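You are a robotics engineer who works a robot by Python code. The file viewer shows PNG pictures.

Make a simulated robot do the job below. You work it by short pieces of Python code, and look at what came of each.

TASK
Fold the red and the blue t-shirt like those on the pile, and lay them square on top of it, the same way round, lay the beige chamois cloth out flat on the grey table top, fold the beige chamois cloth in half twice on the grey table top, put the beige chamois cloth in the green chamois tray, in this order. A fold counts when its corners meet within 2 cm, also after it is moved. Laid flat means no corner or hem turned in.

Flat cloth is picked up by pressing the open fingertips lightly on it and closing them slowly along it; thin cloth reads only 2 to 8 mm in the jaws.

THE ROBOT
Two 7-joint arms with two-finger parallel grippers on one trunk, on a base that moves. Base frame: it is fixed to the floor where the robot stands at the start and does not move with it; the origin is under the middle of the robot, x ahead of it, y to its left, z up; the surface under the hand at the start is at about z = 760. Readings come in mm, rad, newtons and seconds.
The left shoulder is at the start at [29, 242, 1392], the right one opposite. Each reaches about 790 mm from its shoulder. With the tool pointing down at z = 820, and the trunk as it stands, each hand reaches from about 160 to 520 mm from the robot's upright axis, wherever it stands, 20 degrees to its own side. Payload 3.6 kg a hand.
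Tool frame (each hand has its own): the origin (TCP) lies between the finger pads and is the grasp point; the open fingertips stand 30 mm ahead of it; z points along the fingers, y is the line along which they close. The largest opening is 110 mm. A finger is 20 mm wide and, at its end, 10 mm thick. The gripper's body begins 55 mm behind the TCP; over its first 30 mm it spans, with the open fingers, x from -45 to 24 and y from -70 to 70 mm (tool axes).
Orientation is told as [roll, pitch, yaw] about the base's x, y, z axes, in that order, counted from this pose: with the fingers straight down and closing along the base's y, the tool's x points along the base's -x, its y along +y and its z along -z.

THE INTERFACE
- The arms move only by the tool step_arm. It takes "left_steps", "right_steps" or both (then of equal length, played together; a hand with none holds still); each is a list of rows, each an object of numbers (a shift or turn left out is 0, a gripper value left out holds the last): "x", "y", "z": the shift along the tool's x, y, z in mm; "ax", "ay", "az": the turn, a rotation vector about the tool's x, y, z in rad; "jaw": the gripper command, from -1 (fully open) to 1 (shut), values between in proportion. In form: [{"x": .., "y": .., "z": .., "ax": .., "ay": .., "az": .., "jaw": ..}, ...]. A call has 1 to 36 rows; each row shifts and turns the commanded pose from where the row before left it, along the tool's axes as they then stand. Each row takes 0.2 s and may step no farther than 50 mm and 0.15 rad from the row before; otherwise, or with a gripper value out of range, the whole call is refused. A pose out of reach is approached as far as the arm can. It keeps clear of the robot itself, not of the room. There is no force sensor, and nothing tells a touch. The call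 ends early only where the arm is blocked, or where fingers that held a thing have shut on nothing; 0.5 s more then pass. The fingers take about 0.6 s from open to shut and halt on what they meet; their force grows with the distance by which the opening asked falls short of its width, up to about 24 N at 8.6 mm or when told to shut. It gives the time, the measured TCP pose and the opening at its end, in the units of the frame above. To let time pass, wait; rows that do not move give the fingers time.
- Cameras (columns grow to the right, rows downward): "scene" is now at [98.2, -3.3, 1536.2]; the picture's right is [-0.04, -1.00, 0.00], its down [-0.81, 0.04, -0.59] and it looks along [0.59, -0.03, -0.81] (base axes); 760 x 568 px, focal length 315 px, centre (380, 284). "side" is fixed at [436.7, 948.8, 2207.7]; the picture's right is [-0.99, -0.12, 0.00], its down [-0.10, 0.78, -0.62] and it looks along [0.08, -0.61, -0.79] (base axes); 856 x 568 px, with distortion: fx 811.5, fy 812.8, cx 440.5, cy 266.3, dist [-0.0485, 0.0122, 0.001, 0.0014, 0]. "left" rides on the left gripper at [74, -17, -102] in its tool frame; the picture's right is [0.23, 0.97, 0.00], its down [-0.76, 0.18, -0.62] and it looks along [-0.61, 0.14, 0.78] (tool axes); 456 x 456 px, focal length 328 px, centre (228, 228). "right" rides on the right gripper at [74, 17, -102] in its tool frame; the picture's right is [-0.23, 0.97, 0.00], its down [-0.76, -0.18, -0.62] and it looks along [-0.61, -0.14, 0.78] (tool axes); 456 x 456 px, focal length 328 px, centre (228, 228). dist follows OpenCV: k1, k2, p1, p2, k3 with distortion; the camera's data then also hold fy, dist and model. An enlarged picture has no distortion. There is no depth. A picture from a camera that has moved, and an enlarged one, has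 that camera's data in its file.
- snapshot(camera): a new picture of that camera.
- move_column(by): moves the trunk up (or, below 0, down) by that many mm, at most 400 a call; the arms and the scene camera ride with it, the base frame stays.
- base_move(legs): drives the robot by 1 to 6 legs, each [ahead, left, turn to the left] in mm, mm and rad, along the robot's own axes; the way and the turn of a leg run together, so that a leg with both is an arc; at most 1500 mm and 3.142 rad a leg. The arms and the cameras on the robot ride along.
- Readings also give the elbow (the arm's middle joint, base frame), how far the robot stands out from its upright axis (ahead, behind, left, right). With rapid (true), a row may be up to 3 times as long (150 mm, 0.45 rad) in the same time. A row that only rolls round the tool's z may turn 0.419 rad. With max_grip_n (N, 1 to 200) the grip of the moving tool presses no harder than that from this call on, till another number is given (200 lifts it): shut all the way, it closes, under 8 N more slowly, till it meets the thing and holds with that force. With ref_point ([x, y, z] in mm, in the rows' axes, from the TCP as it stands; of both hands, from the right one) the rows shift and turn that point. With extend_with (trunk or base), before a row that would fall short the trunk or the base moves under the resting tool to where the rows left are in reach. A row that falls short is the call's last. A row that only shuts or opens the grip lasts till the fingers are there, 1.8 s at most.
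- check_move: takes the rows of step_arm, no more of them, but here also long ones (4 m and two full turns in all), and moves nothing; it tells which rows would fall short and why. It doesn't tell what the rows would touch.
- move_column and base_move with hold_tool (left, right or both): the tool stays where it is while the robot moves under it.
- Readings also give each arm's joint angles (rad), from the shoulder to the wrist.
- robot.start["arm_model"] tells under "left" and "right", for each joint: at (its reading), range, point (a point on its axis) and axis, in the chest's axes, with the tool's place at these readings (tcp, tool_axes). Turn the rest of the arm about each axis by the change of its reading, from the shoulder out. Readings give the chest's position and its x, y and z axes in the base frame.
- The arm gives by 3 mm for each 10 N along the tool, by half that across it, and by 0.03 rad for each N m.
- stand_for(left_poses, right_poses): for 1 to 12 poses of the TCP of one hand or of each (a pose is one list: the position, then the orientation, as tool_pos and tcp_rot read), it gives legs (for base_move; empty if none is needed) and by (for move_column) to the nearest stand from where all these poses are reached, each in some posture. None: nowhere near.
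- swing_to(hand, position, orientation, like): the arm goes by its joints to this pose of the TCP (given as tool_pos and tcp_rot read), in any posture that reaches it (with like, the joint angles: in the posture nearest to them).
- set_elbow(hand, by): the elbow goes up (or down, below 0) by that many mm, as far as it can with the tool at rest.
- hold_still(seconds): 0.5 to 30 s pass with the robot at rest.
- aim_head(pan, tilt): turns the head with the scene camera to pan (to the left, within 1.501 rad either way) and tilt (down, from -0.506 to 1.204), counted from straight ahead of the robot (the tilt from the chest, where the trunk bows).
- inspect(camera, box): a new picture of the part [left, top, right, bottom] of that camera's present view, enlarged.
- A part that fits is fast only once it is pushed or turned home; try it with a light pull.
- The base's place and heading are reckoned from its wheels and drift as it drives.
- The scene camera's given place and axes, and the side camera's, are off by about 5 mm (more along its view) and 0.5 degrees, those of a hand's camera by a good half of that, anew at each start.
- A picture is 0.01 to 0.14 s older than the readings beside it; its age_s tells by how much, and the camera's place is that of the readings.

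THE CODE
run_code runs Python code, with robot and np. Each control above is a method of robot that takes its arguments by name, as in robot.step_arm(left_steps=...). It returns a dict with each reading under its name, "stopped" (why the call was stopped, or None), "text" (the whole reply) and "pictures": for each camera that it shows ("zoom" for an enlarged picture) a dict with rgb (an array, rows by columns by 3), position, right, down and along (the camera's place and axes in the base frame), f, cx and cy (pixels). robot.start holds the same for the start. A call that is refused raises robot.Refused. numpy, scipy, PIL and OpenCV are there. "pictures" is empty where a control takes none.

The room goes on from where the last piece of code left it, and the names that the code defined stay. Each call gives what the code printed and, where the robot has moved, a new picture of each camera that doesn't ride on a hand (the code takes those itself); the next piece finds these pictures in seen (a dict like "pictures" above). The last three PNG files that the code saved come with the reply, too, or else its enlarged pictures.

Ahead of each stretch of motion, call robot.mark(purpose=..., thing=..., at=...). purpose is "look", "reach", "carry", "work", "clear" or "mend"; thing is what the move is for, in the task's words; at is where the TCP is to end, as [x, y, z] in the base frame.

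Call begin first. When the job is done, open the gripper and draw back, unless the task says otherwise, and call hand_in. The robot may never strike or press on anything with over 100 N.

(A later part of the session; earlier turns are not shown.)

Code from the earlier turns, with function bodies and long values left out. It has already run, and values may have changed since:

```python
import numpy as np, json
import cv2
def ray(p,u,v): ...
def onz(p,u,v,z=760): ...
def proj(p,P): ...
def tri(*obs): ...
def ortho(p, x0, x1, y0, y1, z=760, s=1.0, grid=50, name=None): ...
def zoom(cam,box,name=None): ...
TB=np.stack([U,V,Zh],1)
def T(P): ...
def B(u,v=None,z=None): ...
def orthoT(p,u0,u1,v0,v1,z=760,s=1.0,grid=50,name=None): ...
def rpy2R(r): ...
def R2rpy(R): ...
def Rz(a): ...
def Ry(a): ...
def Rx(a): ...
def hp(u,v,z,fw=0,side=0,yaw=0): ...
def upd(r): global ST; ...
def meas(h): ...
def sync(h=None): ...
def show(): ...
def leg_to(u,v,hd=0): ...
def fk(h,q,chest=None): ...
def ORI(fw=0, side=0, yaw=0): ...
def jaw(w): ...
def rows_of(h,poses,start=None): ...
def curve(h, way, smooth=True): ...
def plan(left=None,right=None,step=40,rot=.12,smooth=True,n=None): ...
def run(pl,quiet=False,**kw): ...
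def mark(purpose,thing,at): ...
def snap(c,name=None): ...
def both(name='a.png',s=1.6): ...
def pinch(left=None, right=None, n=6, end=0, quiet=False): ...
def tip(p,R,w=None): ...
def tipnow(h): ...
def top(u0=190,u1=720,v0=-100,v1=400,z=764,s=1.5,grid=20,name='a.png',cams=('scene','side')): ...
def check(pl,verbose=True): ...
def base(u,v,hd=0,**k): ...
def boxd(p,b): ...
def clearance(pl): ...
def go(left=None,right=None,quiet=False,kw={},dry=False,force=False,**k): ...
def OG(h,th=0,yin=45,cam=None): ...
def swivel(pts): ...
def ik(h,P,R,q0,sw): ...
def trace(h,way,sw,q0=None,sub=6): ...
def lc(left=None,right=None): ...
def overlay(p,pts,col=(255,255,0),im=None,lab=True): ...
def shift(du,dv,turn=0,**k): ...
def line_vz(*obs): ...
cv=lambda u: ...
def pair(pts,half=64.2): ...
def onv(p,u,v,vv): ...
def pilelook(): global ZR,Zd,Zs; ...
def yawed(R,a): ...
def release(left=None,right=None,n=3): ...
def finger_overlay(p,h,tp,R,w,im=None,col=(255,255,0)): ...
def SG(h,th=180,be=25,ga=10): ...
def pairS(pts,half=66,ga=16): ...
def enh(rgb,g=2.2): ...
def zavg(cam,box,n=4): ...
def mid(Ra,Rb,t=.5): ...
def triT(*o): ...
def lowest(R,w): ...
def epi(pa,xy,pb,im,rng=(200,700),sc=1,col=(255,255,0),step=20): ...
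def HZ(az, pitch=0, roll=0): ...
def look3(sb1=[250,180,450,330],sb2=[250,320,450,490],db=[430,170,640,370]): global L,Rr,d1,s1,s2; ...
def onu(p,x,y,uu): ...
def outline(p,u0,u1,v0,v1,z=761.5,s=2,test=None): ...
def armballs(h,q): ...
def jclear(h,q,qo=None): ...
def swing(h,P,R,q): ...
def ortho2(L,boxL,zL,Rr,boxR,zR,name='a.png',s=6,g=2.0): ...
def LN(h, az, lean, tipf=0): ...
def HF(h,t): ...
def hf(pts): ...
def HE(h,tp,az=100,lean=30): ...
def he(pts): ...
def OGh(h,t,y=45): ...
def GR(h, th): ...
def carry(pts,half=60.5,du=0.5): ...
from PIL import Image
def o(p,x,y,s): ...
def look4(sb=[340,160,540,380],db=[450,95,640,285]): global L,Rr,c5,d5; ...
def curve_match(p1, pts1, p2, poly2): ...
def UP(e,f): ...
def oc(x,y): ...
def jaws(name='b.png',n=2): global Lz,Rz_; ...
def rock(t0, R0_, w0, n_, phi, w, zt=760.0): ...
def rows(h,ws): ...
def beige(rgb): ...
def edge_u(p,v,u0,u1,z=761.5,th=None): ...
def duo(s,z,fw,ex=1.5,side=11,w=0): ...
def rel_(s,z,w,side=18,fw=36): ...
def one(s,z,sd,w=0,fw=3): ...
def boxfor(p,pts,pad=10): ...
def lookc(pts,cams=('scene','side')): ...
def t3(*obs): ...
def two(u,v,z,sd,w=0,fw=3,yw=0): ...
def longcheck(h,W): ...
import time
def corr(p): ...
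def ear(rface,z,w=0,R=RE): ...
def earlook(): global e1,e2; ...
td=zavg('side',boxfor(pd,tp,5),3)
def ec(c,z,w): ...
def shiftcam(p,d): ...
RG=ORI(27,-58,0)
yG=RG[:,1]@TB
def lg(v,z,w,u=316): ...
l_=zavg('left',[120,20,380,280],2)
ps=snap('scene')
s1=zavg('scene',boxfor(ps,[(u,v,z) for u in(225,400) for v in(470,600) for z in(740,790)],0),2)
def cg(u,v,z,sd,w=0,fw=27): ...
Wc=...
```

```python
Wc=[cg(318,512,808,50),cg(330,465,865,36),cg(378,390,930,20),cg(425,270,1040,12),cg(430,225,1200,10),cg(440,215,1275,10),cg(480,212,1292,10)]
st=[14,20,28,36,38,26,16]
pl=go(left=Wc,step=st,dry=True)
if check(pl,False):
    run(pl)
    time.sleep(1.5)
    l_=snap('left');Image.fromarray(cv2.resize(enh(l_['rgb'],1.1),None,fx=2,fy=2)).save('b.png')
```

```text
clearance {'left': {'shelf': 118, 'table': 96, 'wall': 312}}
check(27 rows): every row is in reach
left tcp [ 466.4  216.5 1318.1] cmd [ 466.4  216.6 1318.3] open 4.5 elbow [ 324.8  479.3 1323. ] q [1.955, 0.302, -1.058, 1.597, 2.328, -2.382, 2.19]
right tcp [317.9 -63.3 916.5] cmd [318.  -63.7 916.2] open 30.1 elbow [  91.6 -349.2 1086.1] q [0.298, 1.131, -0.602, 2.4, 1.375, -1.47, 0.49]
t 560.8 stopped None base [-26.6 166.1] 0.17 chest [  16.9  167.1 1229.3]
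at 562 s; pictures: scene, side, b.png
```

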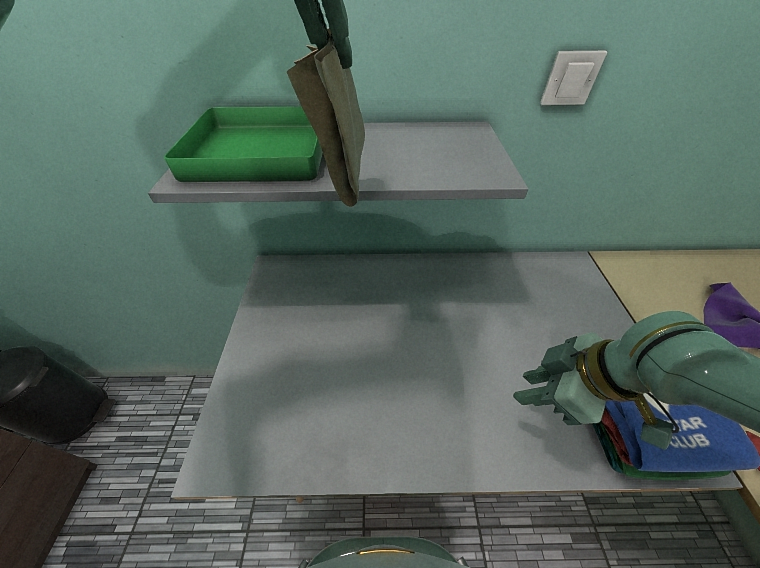

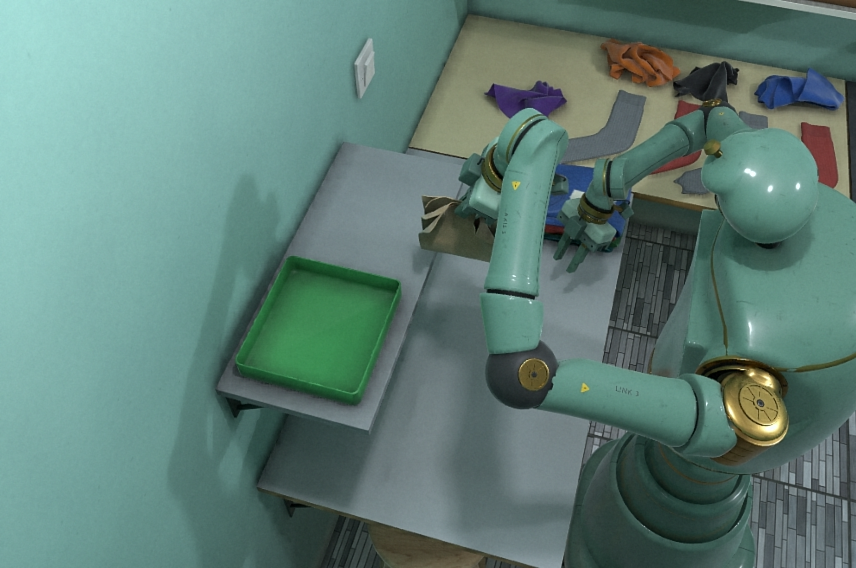

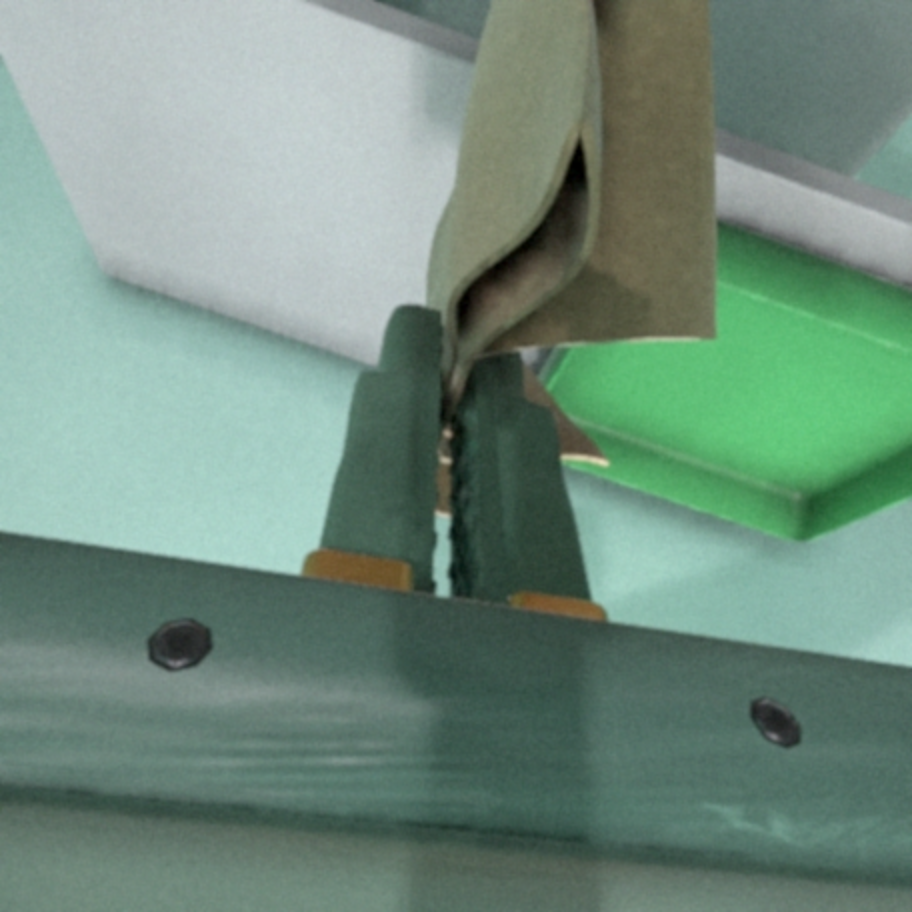

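```python
ps=snap('scene');pd=snap('side')
s1=zavg('scene',[150,30,400,218],2);Image.fromarray(enh(s1['rgb'],1.5)).save('a.png')
e1=zavg('side',[400,170,520,280],2);Image.fromarray(enh(e1['rgb'],1.3)).save('b.png')
lz=zavg('left',[250,50,456,290],2);Image.fromarray(cv2.resize(enh(lz['rgb'],1.1),None,fx=2,fy=2)).save('c.png')
```

```text
at 562 s; pictures: a.png, b.png, c.png
```

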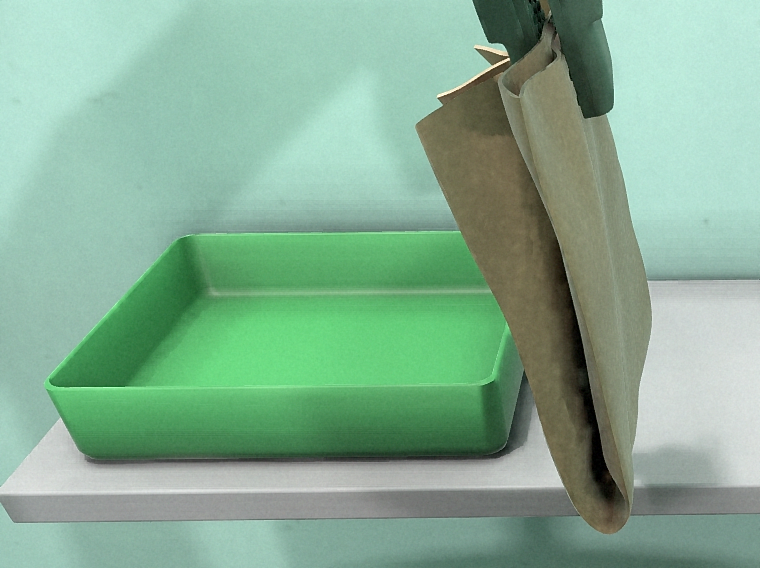

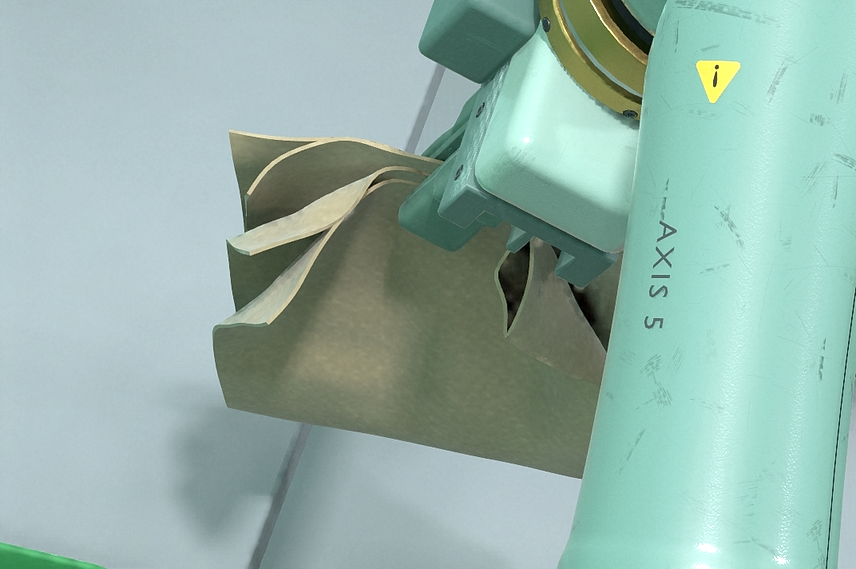

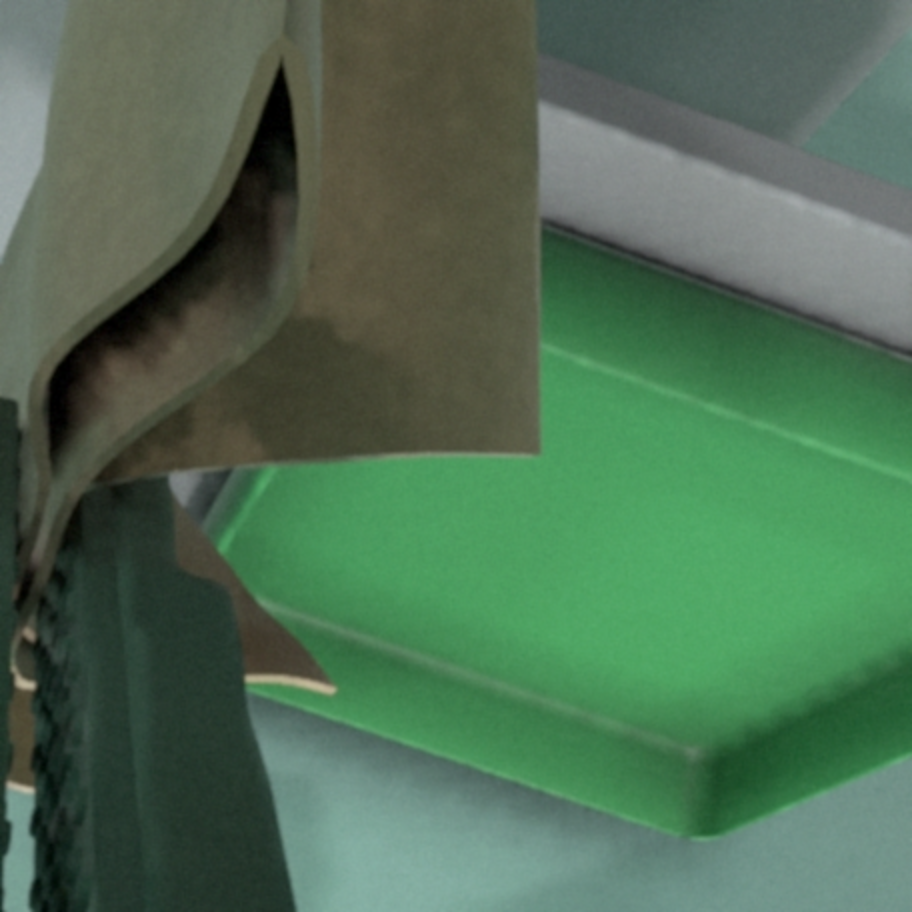

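```python
k=lz['rgb'].shape[0]*2/lz['rgb'].shape[0];print(lz['rgb'].shape)
s1c=shiftcam(s1,(-3,6,0));tdc=shiftcam(td,(-10,12,0))
print('FL rim scene',triT(o(lz,703,838,2),o(s1c,185,237,1)),'side',triT(o(lz,703,838,2),o(tdc,218,343,1)))
print('FL floor scene',triT(o(lz,697,752,2),o(s1c,212,291,1)),'side',triT(o(lz,697,752,2),o(tdc,243,345,1)))
for z in(1152,1158):
    print(z,'near rim',[np.round(T(onz(lz,x/2,y/2,z))[:2],1) for x,y in[(545,345),(905,475)]],'right rim',[np.round(T(onz(lz,x/2,y/2,z))[:2],1) for x,y in[(272,468),(222,550)]],'far',np.round(T(onz(lz,125,346.5,z))[:2],1),'left',np.round(T(onz(lz,455,378,z))[:2],1),'FL',np.round(T(onz(lz,351.5,419,z))[:2],1))
for z in(1115,1121): print(z,'shelf edge',[np.round(T(onz(lz,x/2,y/2,z))[:2],1) for x,y in[(545,102),(905,232)]],'foot',[np.round(T(onz(lz,x/2,y/2,z))[:2],1) for x,y in[(545,225),(905,358)]])
e1c=shiftcam(e1,(-10,12,0))
print('bottom far',triT(o(e1c,228,406,1),o(s1c,651,330,1)))
print('bottom near (u=410)',onu(s1c,612,533,410),onu(s1c,612,533,400))
print('side bottom on v',onv(e1c,228,406,212),onv(e1c,583,478,206))
print('L4 far corner',triT(o(e1c,214,327,1),o(lz,335,691,2)),'L34 near',triT(o(s1c,417,125,1),o(lz,540,454,2)))
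```

```text
(456, 456, 3)
FL rim scene (array([ 756.5,  497.9, 1151.7]), [0.7, 0.7]) side (array([ 745. ,  486.7, 1162. ]), [3.6, 3.6])
FL floor scene (array([ 748.1,  488.7, 1121.9]), [0.2, 0.2]) side (array([ 737.9,  473.8, 1136.1]), [7.7, 7.7])
1152 near rim [array([560.9, 312.8]), array([559. , 404.7])] right rim [array([637.4, 274.2]), array([684.6, 275.4])] far [768.5 316.4] left [662.3 500.7] FL [756.8 498.7]
1158 near rim [array([555.4, 310.1]), array([553.6, 399.6])] right rim [array([629.9, 272.5]), array([675.9, 273.7])] far [757.5 313.5] left [654.2 493. ] FL [746.1 491. ]
1115 shelf edge [array([530.6, 290.5]), array([528.1, 377.9])] foot [array([559.9, 308.4]), array([558.3, 405.5])]
1121 shelf edge [array([526.6, 288.7]), array([524.1, 374.1])] foot [array([555.2, 306.2]), array([553.6, 401. ])]
bottom far (array([ 541.6,  202.1, 1183.9]), [7.5, 7.5])
bottom near (u=410) [ 410.   206.4 1174.6] [ 400.   205.3 1181.6]
side bottom on v [ 537.7  212.  1184.9] [ 423.6  206.  1180. ]
L4 far corner (array([ 523.4,  264.6, 1282.9]), [2.8, 2.8]) L34 near (array([ 445.9,  257.6, 1292.3]), [1.2, 1.2])
at 562 s; pictures: none, as the robot has not moved
```

```python
W1=[cg(580,262,1296,12),cg(652,298,1285,16),cg(659,306,1255,20),cg(659,316,1236,24),cg(659,345,1217,30),cg(659,376,1192,36)]
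W2=[cg(659,400,1170,36),cg(659,420,1149,33),cg(659,428,1138,31)]
longcheck('left',W1+W2)
st=[24,20,12,9,11,11]
pl=go(left=W1,step=st,dry=True)
if check(pl,False):
    run(pl)
def traylook():
    global s1,e1,l_
    ps=snap('scene')
    s1=zavg('scene',[150,50,350,200],2);Image.fromarray(enh(s1['rgb'],1.5)).save('a.png')
    e1=zavg('side',[215,245,425,410],2);Image.fromarray(enh(e1['rgb'],1.3)).save('b.png')
    l_=snap('left');Image.fromarray(cv2.resize(enh(l_['rgb'],1.1),None,fx=2,fy=2)).save('c.png')
traylook()
```

```text
every row is in reach
clearance {'left': {'shelf': 85, 'table': 445, 'wall': 133}}
check(22 rows): every row is in reach
left tcp [ 645.5  391.7 1213.3] cmd [ 645.4  391.7 1213.6] open 4.5 elbow [ 322.5  525.5 1187. ] q [1.45, 0.419, -0.48, 1.084, 1.792, -1.932, 1.161]
right tcp [318.3 -63.5 916.2] cmd [318.  -63.7 916.2] open 30.1 elbow [  91.5 -349.2 1087. ] q [0.298, 1.131, -0.607, 2.396, 1.372, -1.464, 0.487]
t 567.0 stopped None base [-26.6 166.1] 0.17 chest [  17.   167.2 1230.5]
at 567 s; pictures: scene, side, a.png, b.png, c.png
```

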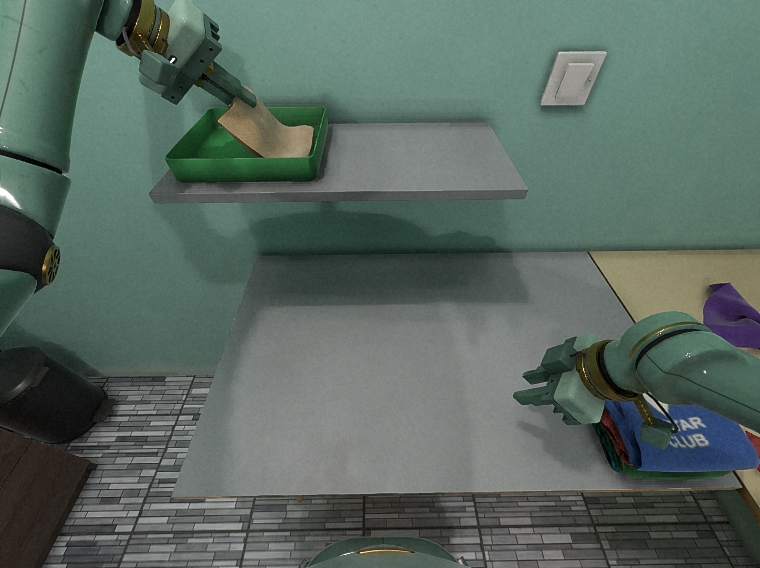

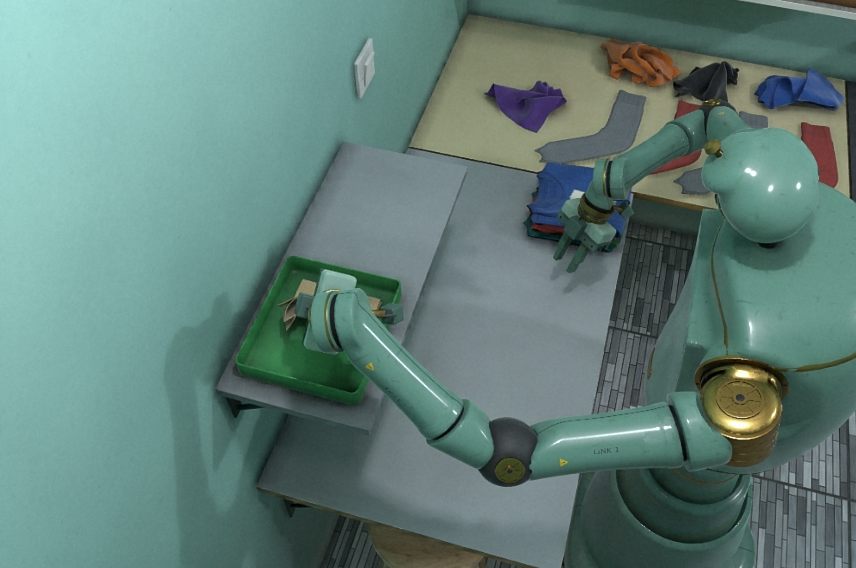

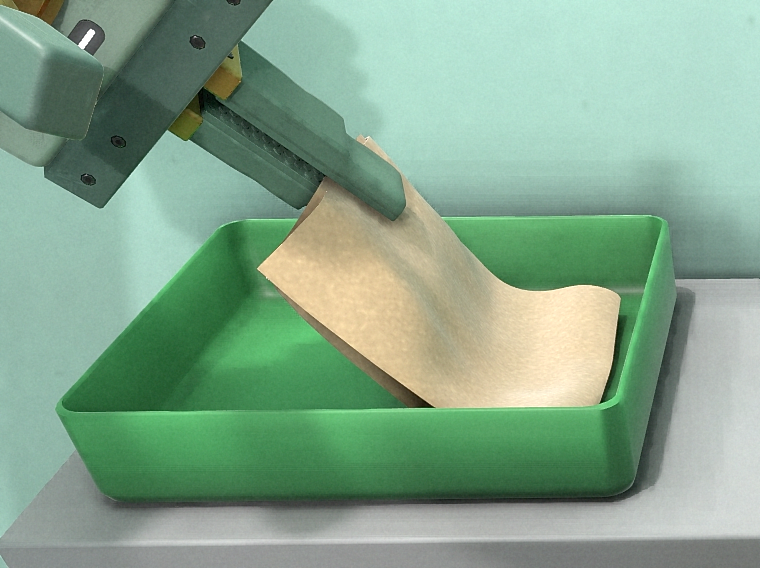

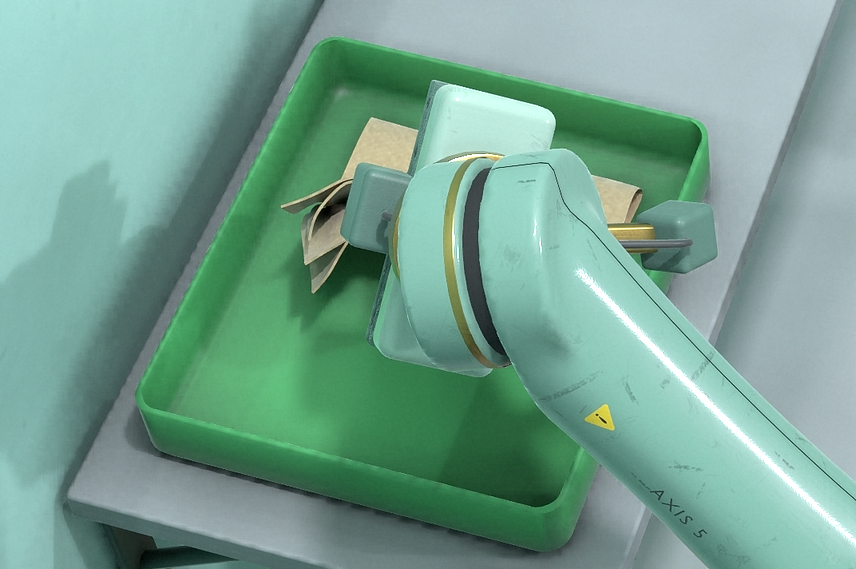

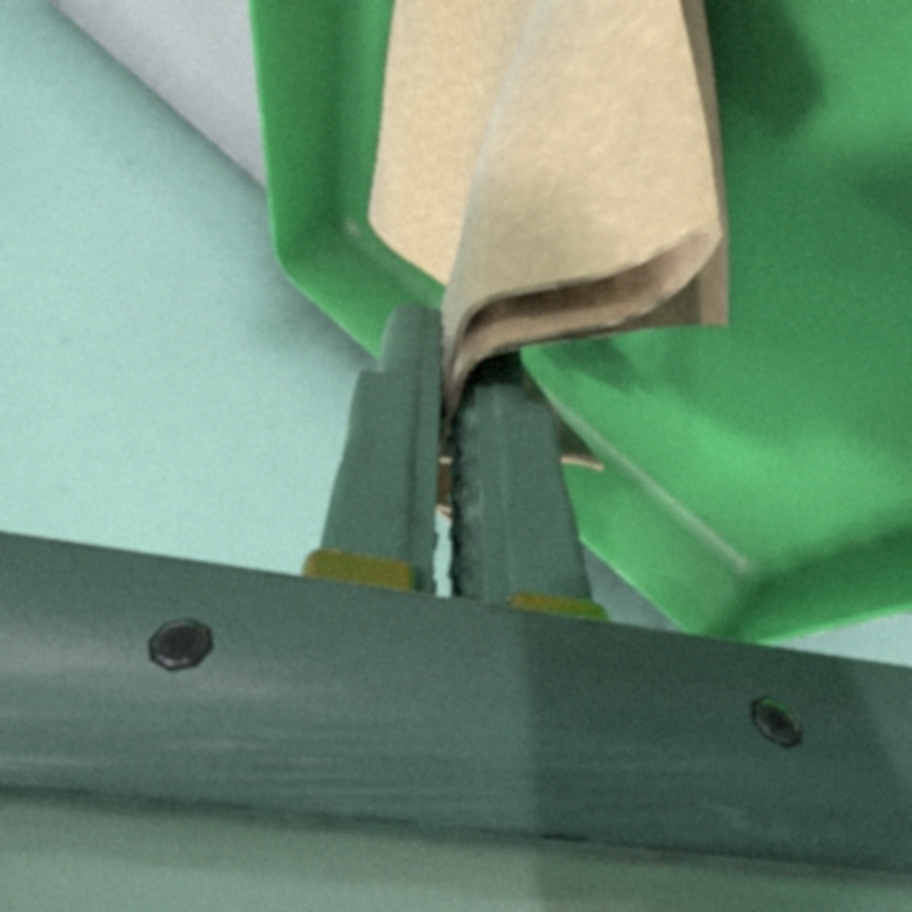

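```python
e1c=shiftcam(e1,(-10,15,0))
print('L4 far',triT(o(e1c,312,292,1),o(l_,603,467,2)),'near',triT(o(shiftcam(s1,(-3,6,0)),258,268,1),o(l_,722,232,2)))
print('fold far',T(onz(l_,369/2,220/2,1130)),'floor FR',T(onz(l_,352/2,228/2,1122)),'floor FL',T(onz(l_,750/2,575/2,1122)),'rim L',T(onz(l_,910/2,607/2,1155)),T(onz(l_,780/2,638/2,1155)))
go(left=[cg(659,398,1172,37),cg(659,410,1158,36)],step=9)
traylook()
```

```text
L4 far (array([ 694.4,  417.4, 1168.2]), [3.4, 3.4]) near (array([ 588. ,  407.4, 1196.5]), [1.2, 1.2])
fold far [ 727.9  295.1 1130. ] floor FR [ 751.2  279.8 1122. ] floor FL [ 749.7  490.  1122. ] rim L [ 667.3  495.1 1155. ] [ 716.3  495.5 1155. ]
left tcp [ 646.2  425.8 1178.9] cmd [ 645.4  425.7 1179.6] open 4.5 elbow [ 312.1  542.2 1167. ] q [1.374, 0.473, -0.443, 1.082, 1.792, -1.899, 1.059]
right tcp [318.3 -63.3 916.2] cmd [318.  -63.7 916.2] open 30.1 elbow [  91.5 -349.2 1087. ] q [0.298, 1.131, -0.607, 2.396, 1.372, -1.464, 0.487]
t 568.9 stopped None base [-26.6 166.1] 0.17 chest [  17.   167.4 1230.5]
at 569 s; pictures: scene, side, a.png, b.png, c.png
```

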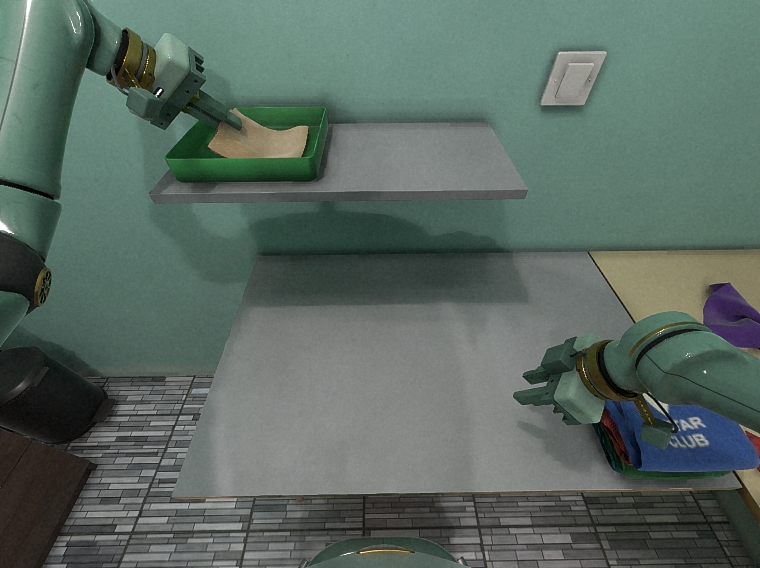

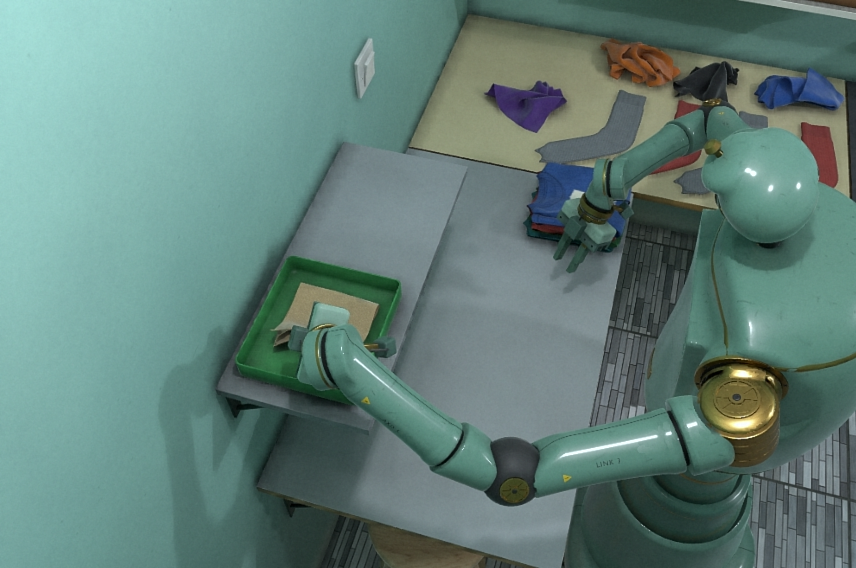

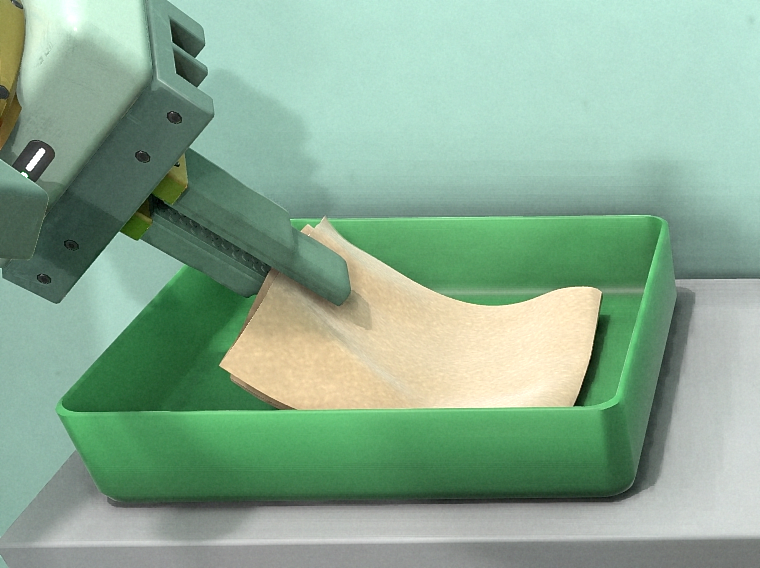

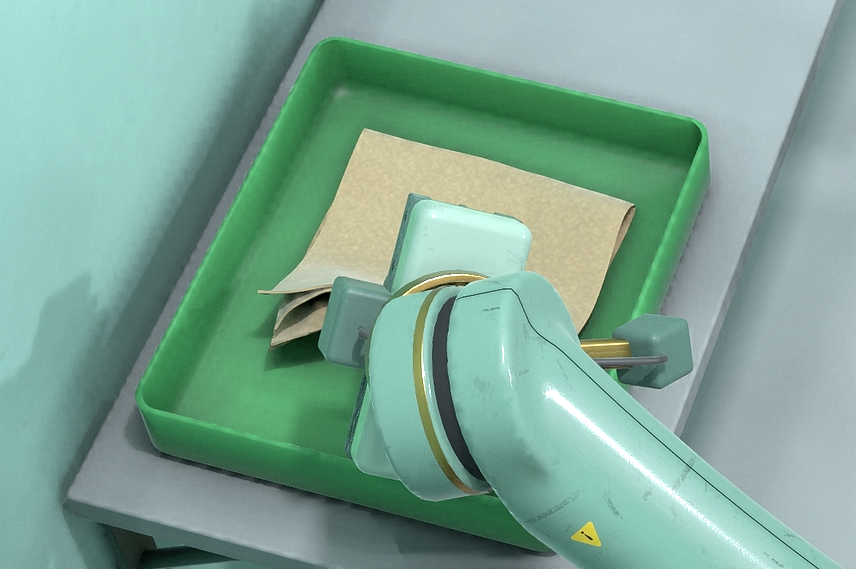

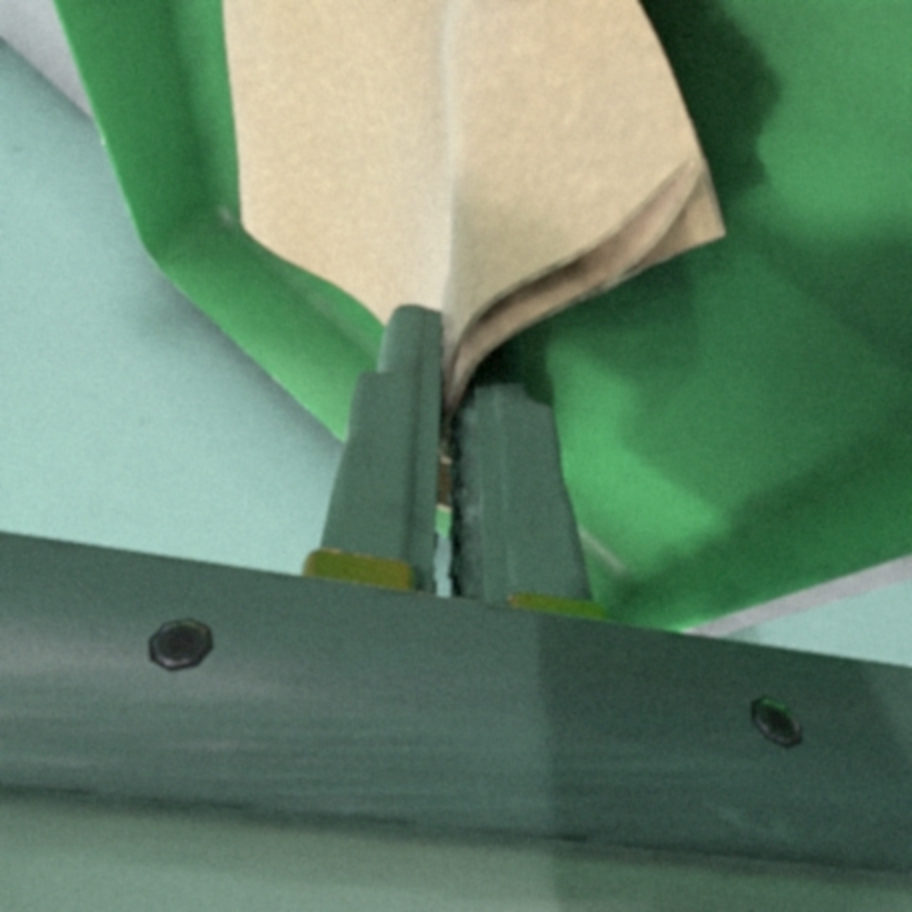

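```python
go(left=[cg(659,420,1147,33),cg(659,426,1139,31)],step=7)
traylook()
```

```text
left tcp [ 646.   440.  1161.9] cmd [ 645.4  439.8 1161.9] open 4.5 elbow [ 309.4  546.8 1164. ] q [1.36, 0.489, -0.464, 1.086, 1.754, -1.911, 1.023]
right tcp [318.3 -63.3 916.2] cmd [318.  -63.7 916.2] open 30.1 elbow [  91.5 -349.2 1087. ] q [0.298, 1.131, -0.607, 2.396, 1.372, -1.464, 0.487]
t 571.0 stopped None base [-26.6 166.1] 0.17 chest [  17.   167.4 1230.5]
at 571 s; pictures: scene, side, a.png, b.png, c.png
```

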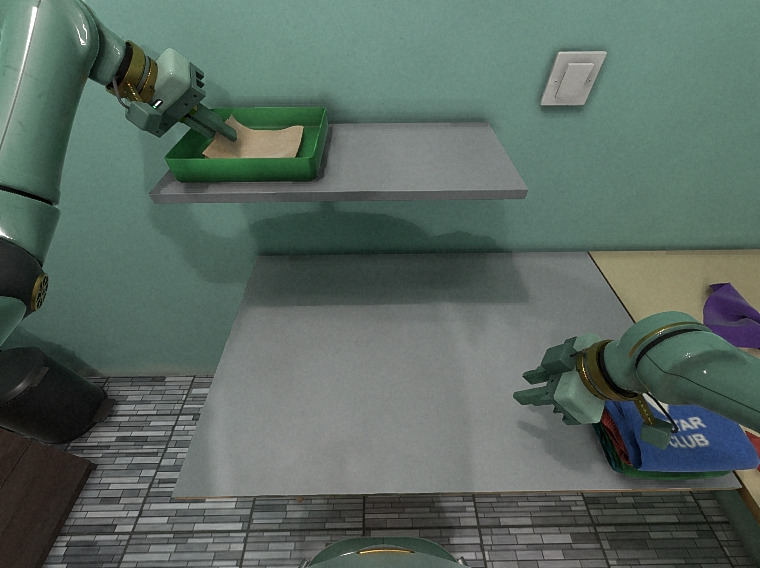

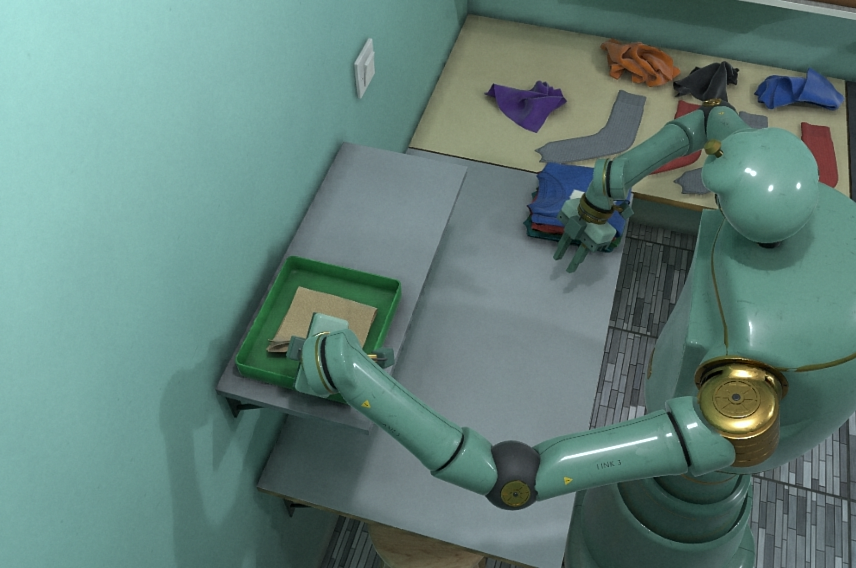

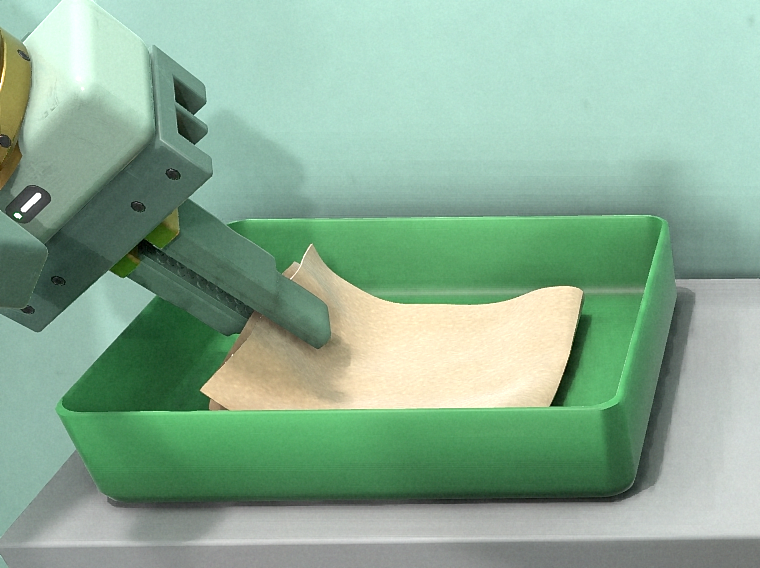

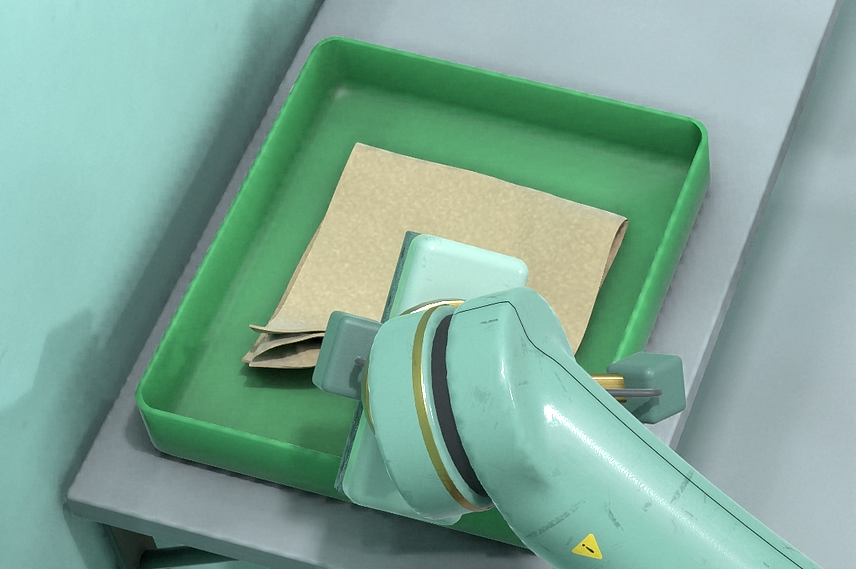

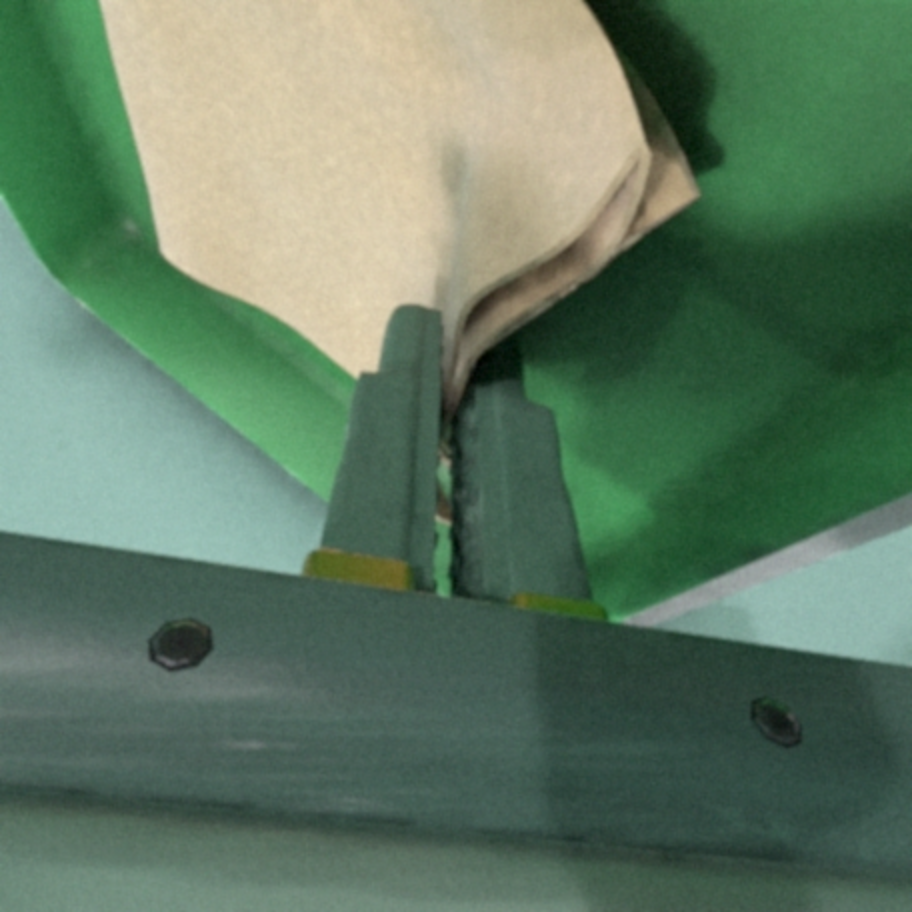

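```python
mark('clear','beige chamois cloth',(572,455,1265))
run({'left':rows('left',[cg(659,426,1140,31,12),cg(659,426,1141,31,18),cg(659,426,1141,31,18)])},True)
go(left=[cg(657,446,1149,31,18),cg(650,458,1175,29,20),cg(625,458,1220,20,30),cg(585,450,1240,12,40)],step=[7,11,18,18])
time.sleep(1.5)
traylook()
```

```text
left tcp [ 571.5  455.6 1266.4] cmd [ 571.4  455.6 1266.1] open 39.5 elbow [ 294.6  582.9 1235. ] q [1.623, 0.646, -0.717, 1.374, 2.073, -2.351, 1.463]
right tcp [318.2 -63.4 916.2] cmd [318.  -63.7 916.2] open 30.1 elbow [  91.5 -349.2 1087. ] q [0.298, 1.131, -0.607, 2.396, 1.372, -1.464, 0.487]
t 574.9 stopped None base [-26.6 166.1] 0.17 chest [  16.9  167.2 1230.5]
at 575 s; pictures: scene, side, a.png, b.png, c.png
```

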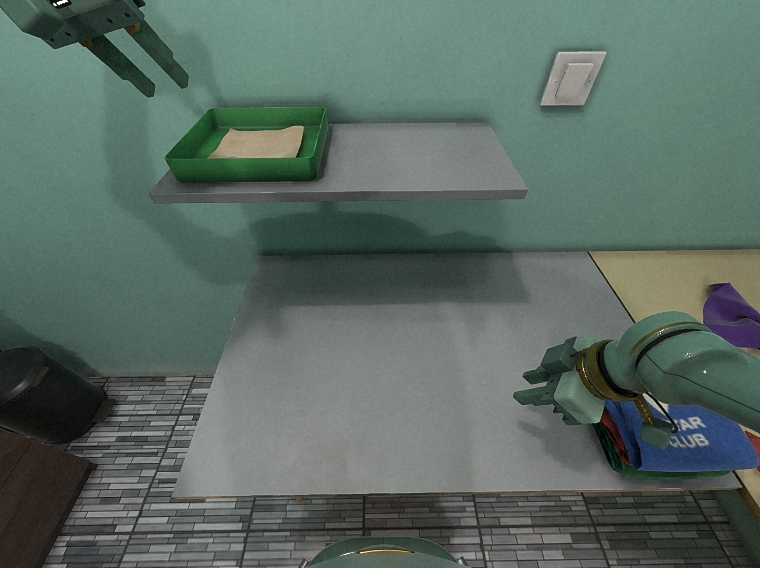

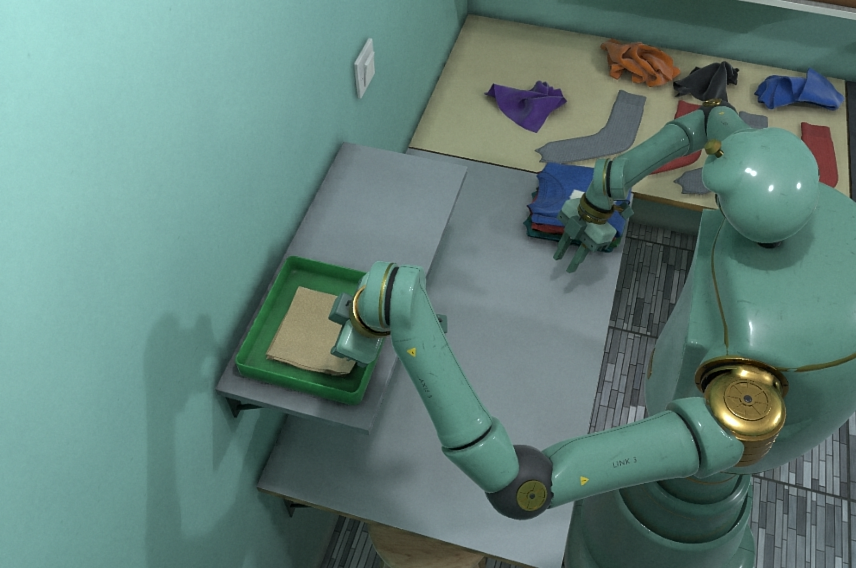

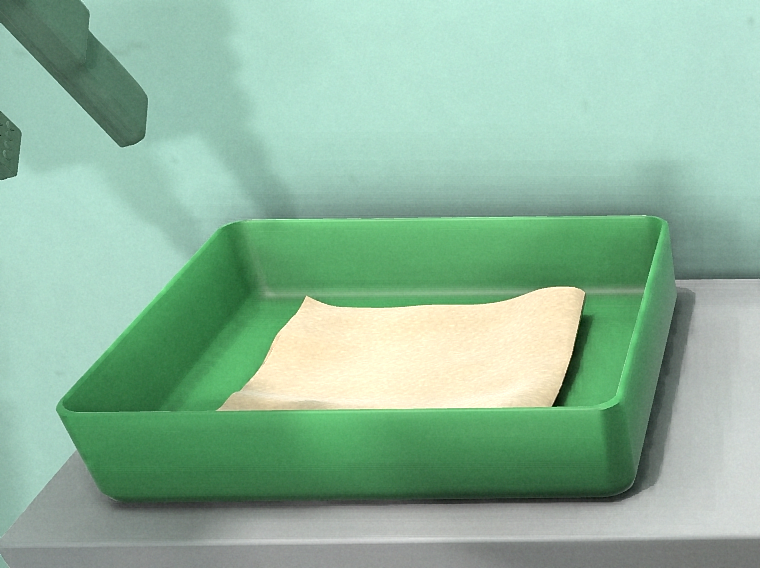

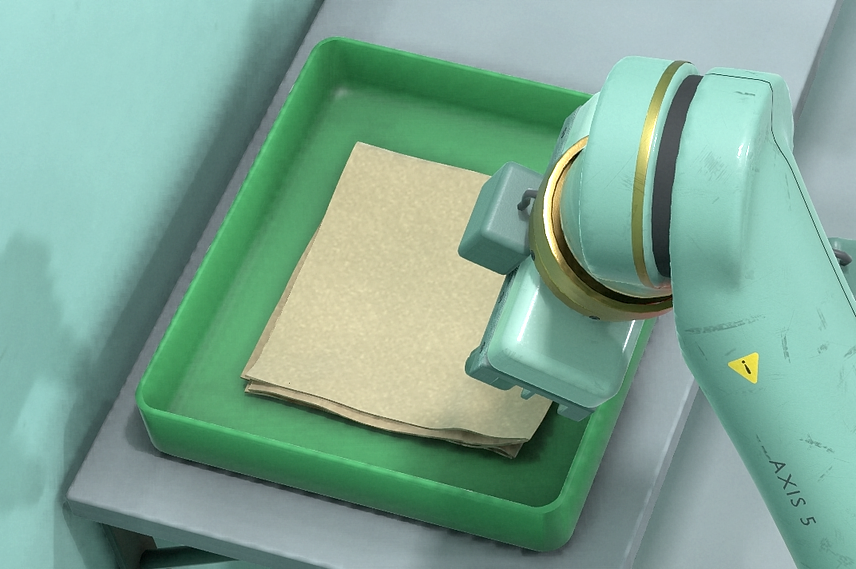

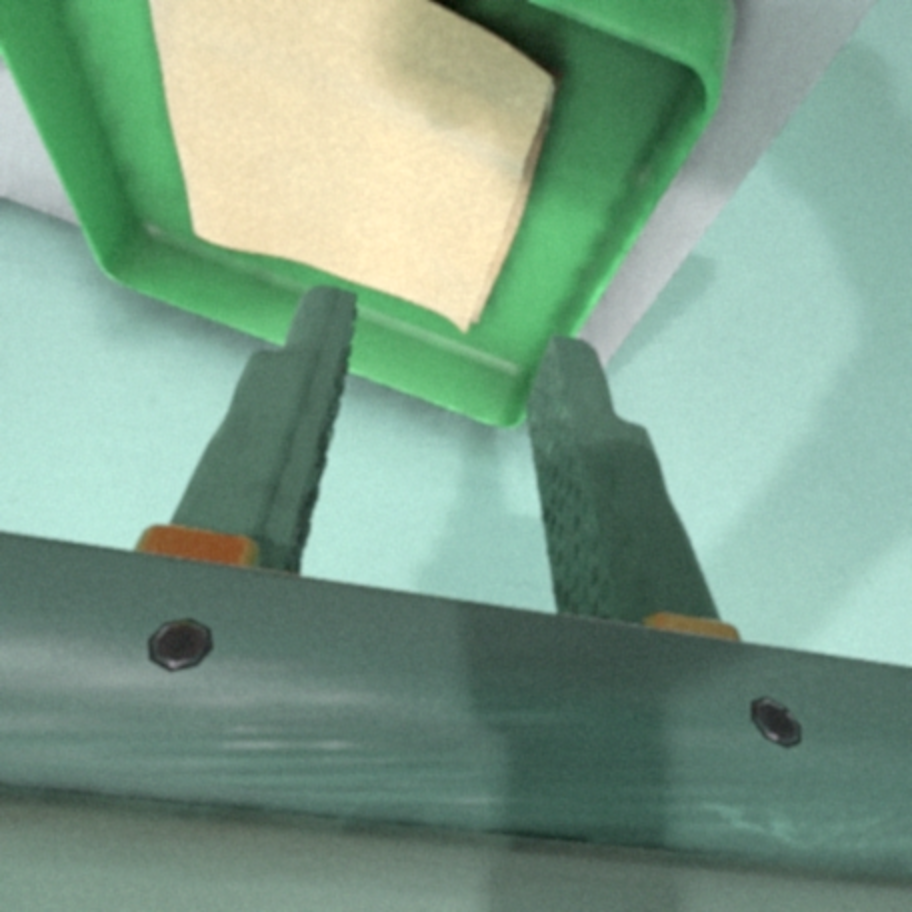

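```python
f1=zavg('side',[255,342,297,372],6);f2=zavg('side',[325,355,367,385],6)
Image.fromarray(np.vstack([enh(f1['rgb'],1.2),enh(f2['rgb'],1.2)])).save('a.png')
g1=zavg('left',[210,130,260,180],6);g2=zavg('left',[245,20,295,70],6)
Image.fromarray(np.hstack([cv2.resize(enh(g['rgb'],0.9),(684,684),interpolation=cv2.INTER_CUBIC) for g in(g1,g2)])).save('b.png')
h1=zavg('scene',[210,115,260,152],6);Image.fromarray(enh(h1['rgb'],1.1)).save('c.png')
print(f1['rgb'].shape)
```

```text
(569, 856, 3)
at 575 s; pictures: a.png, b.png, c.png
```

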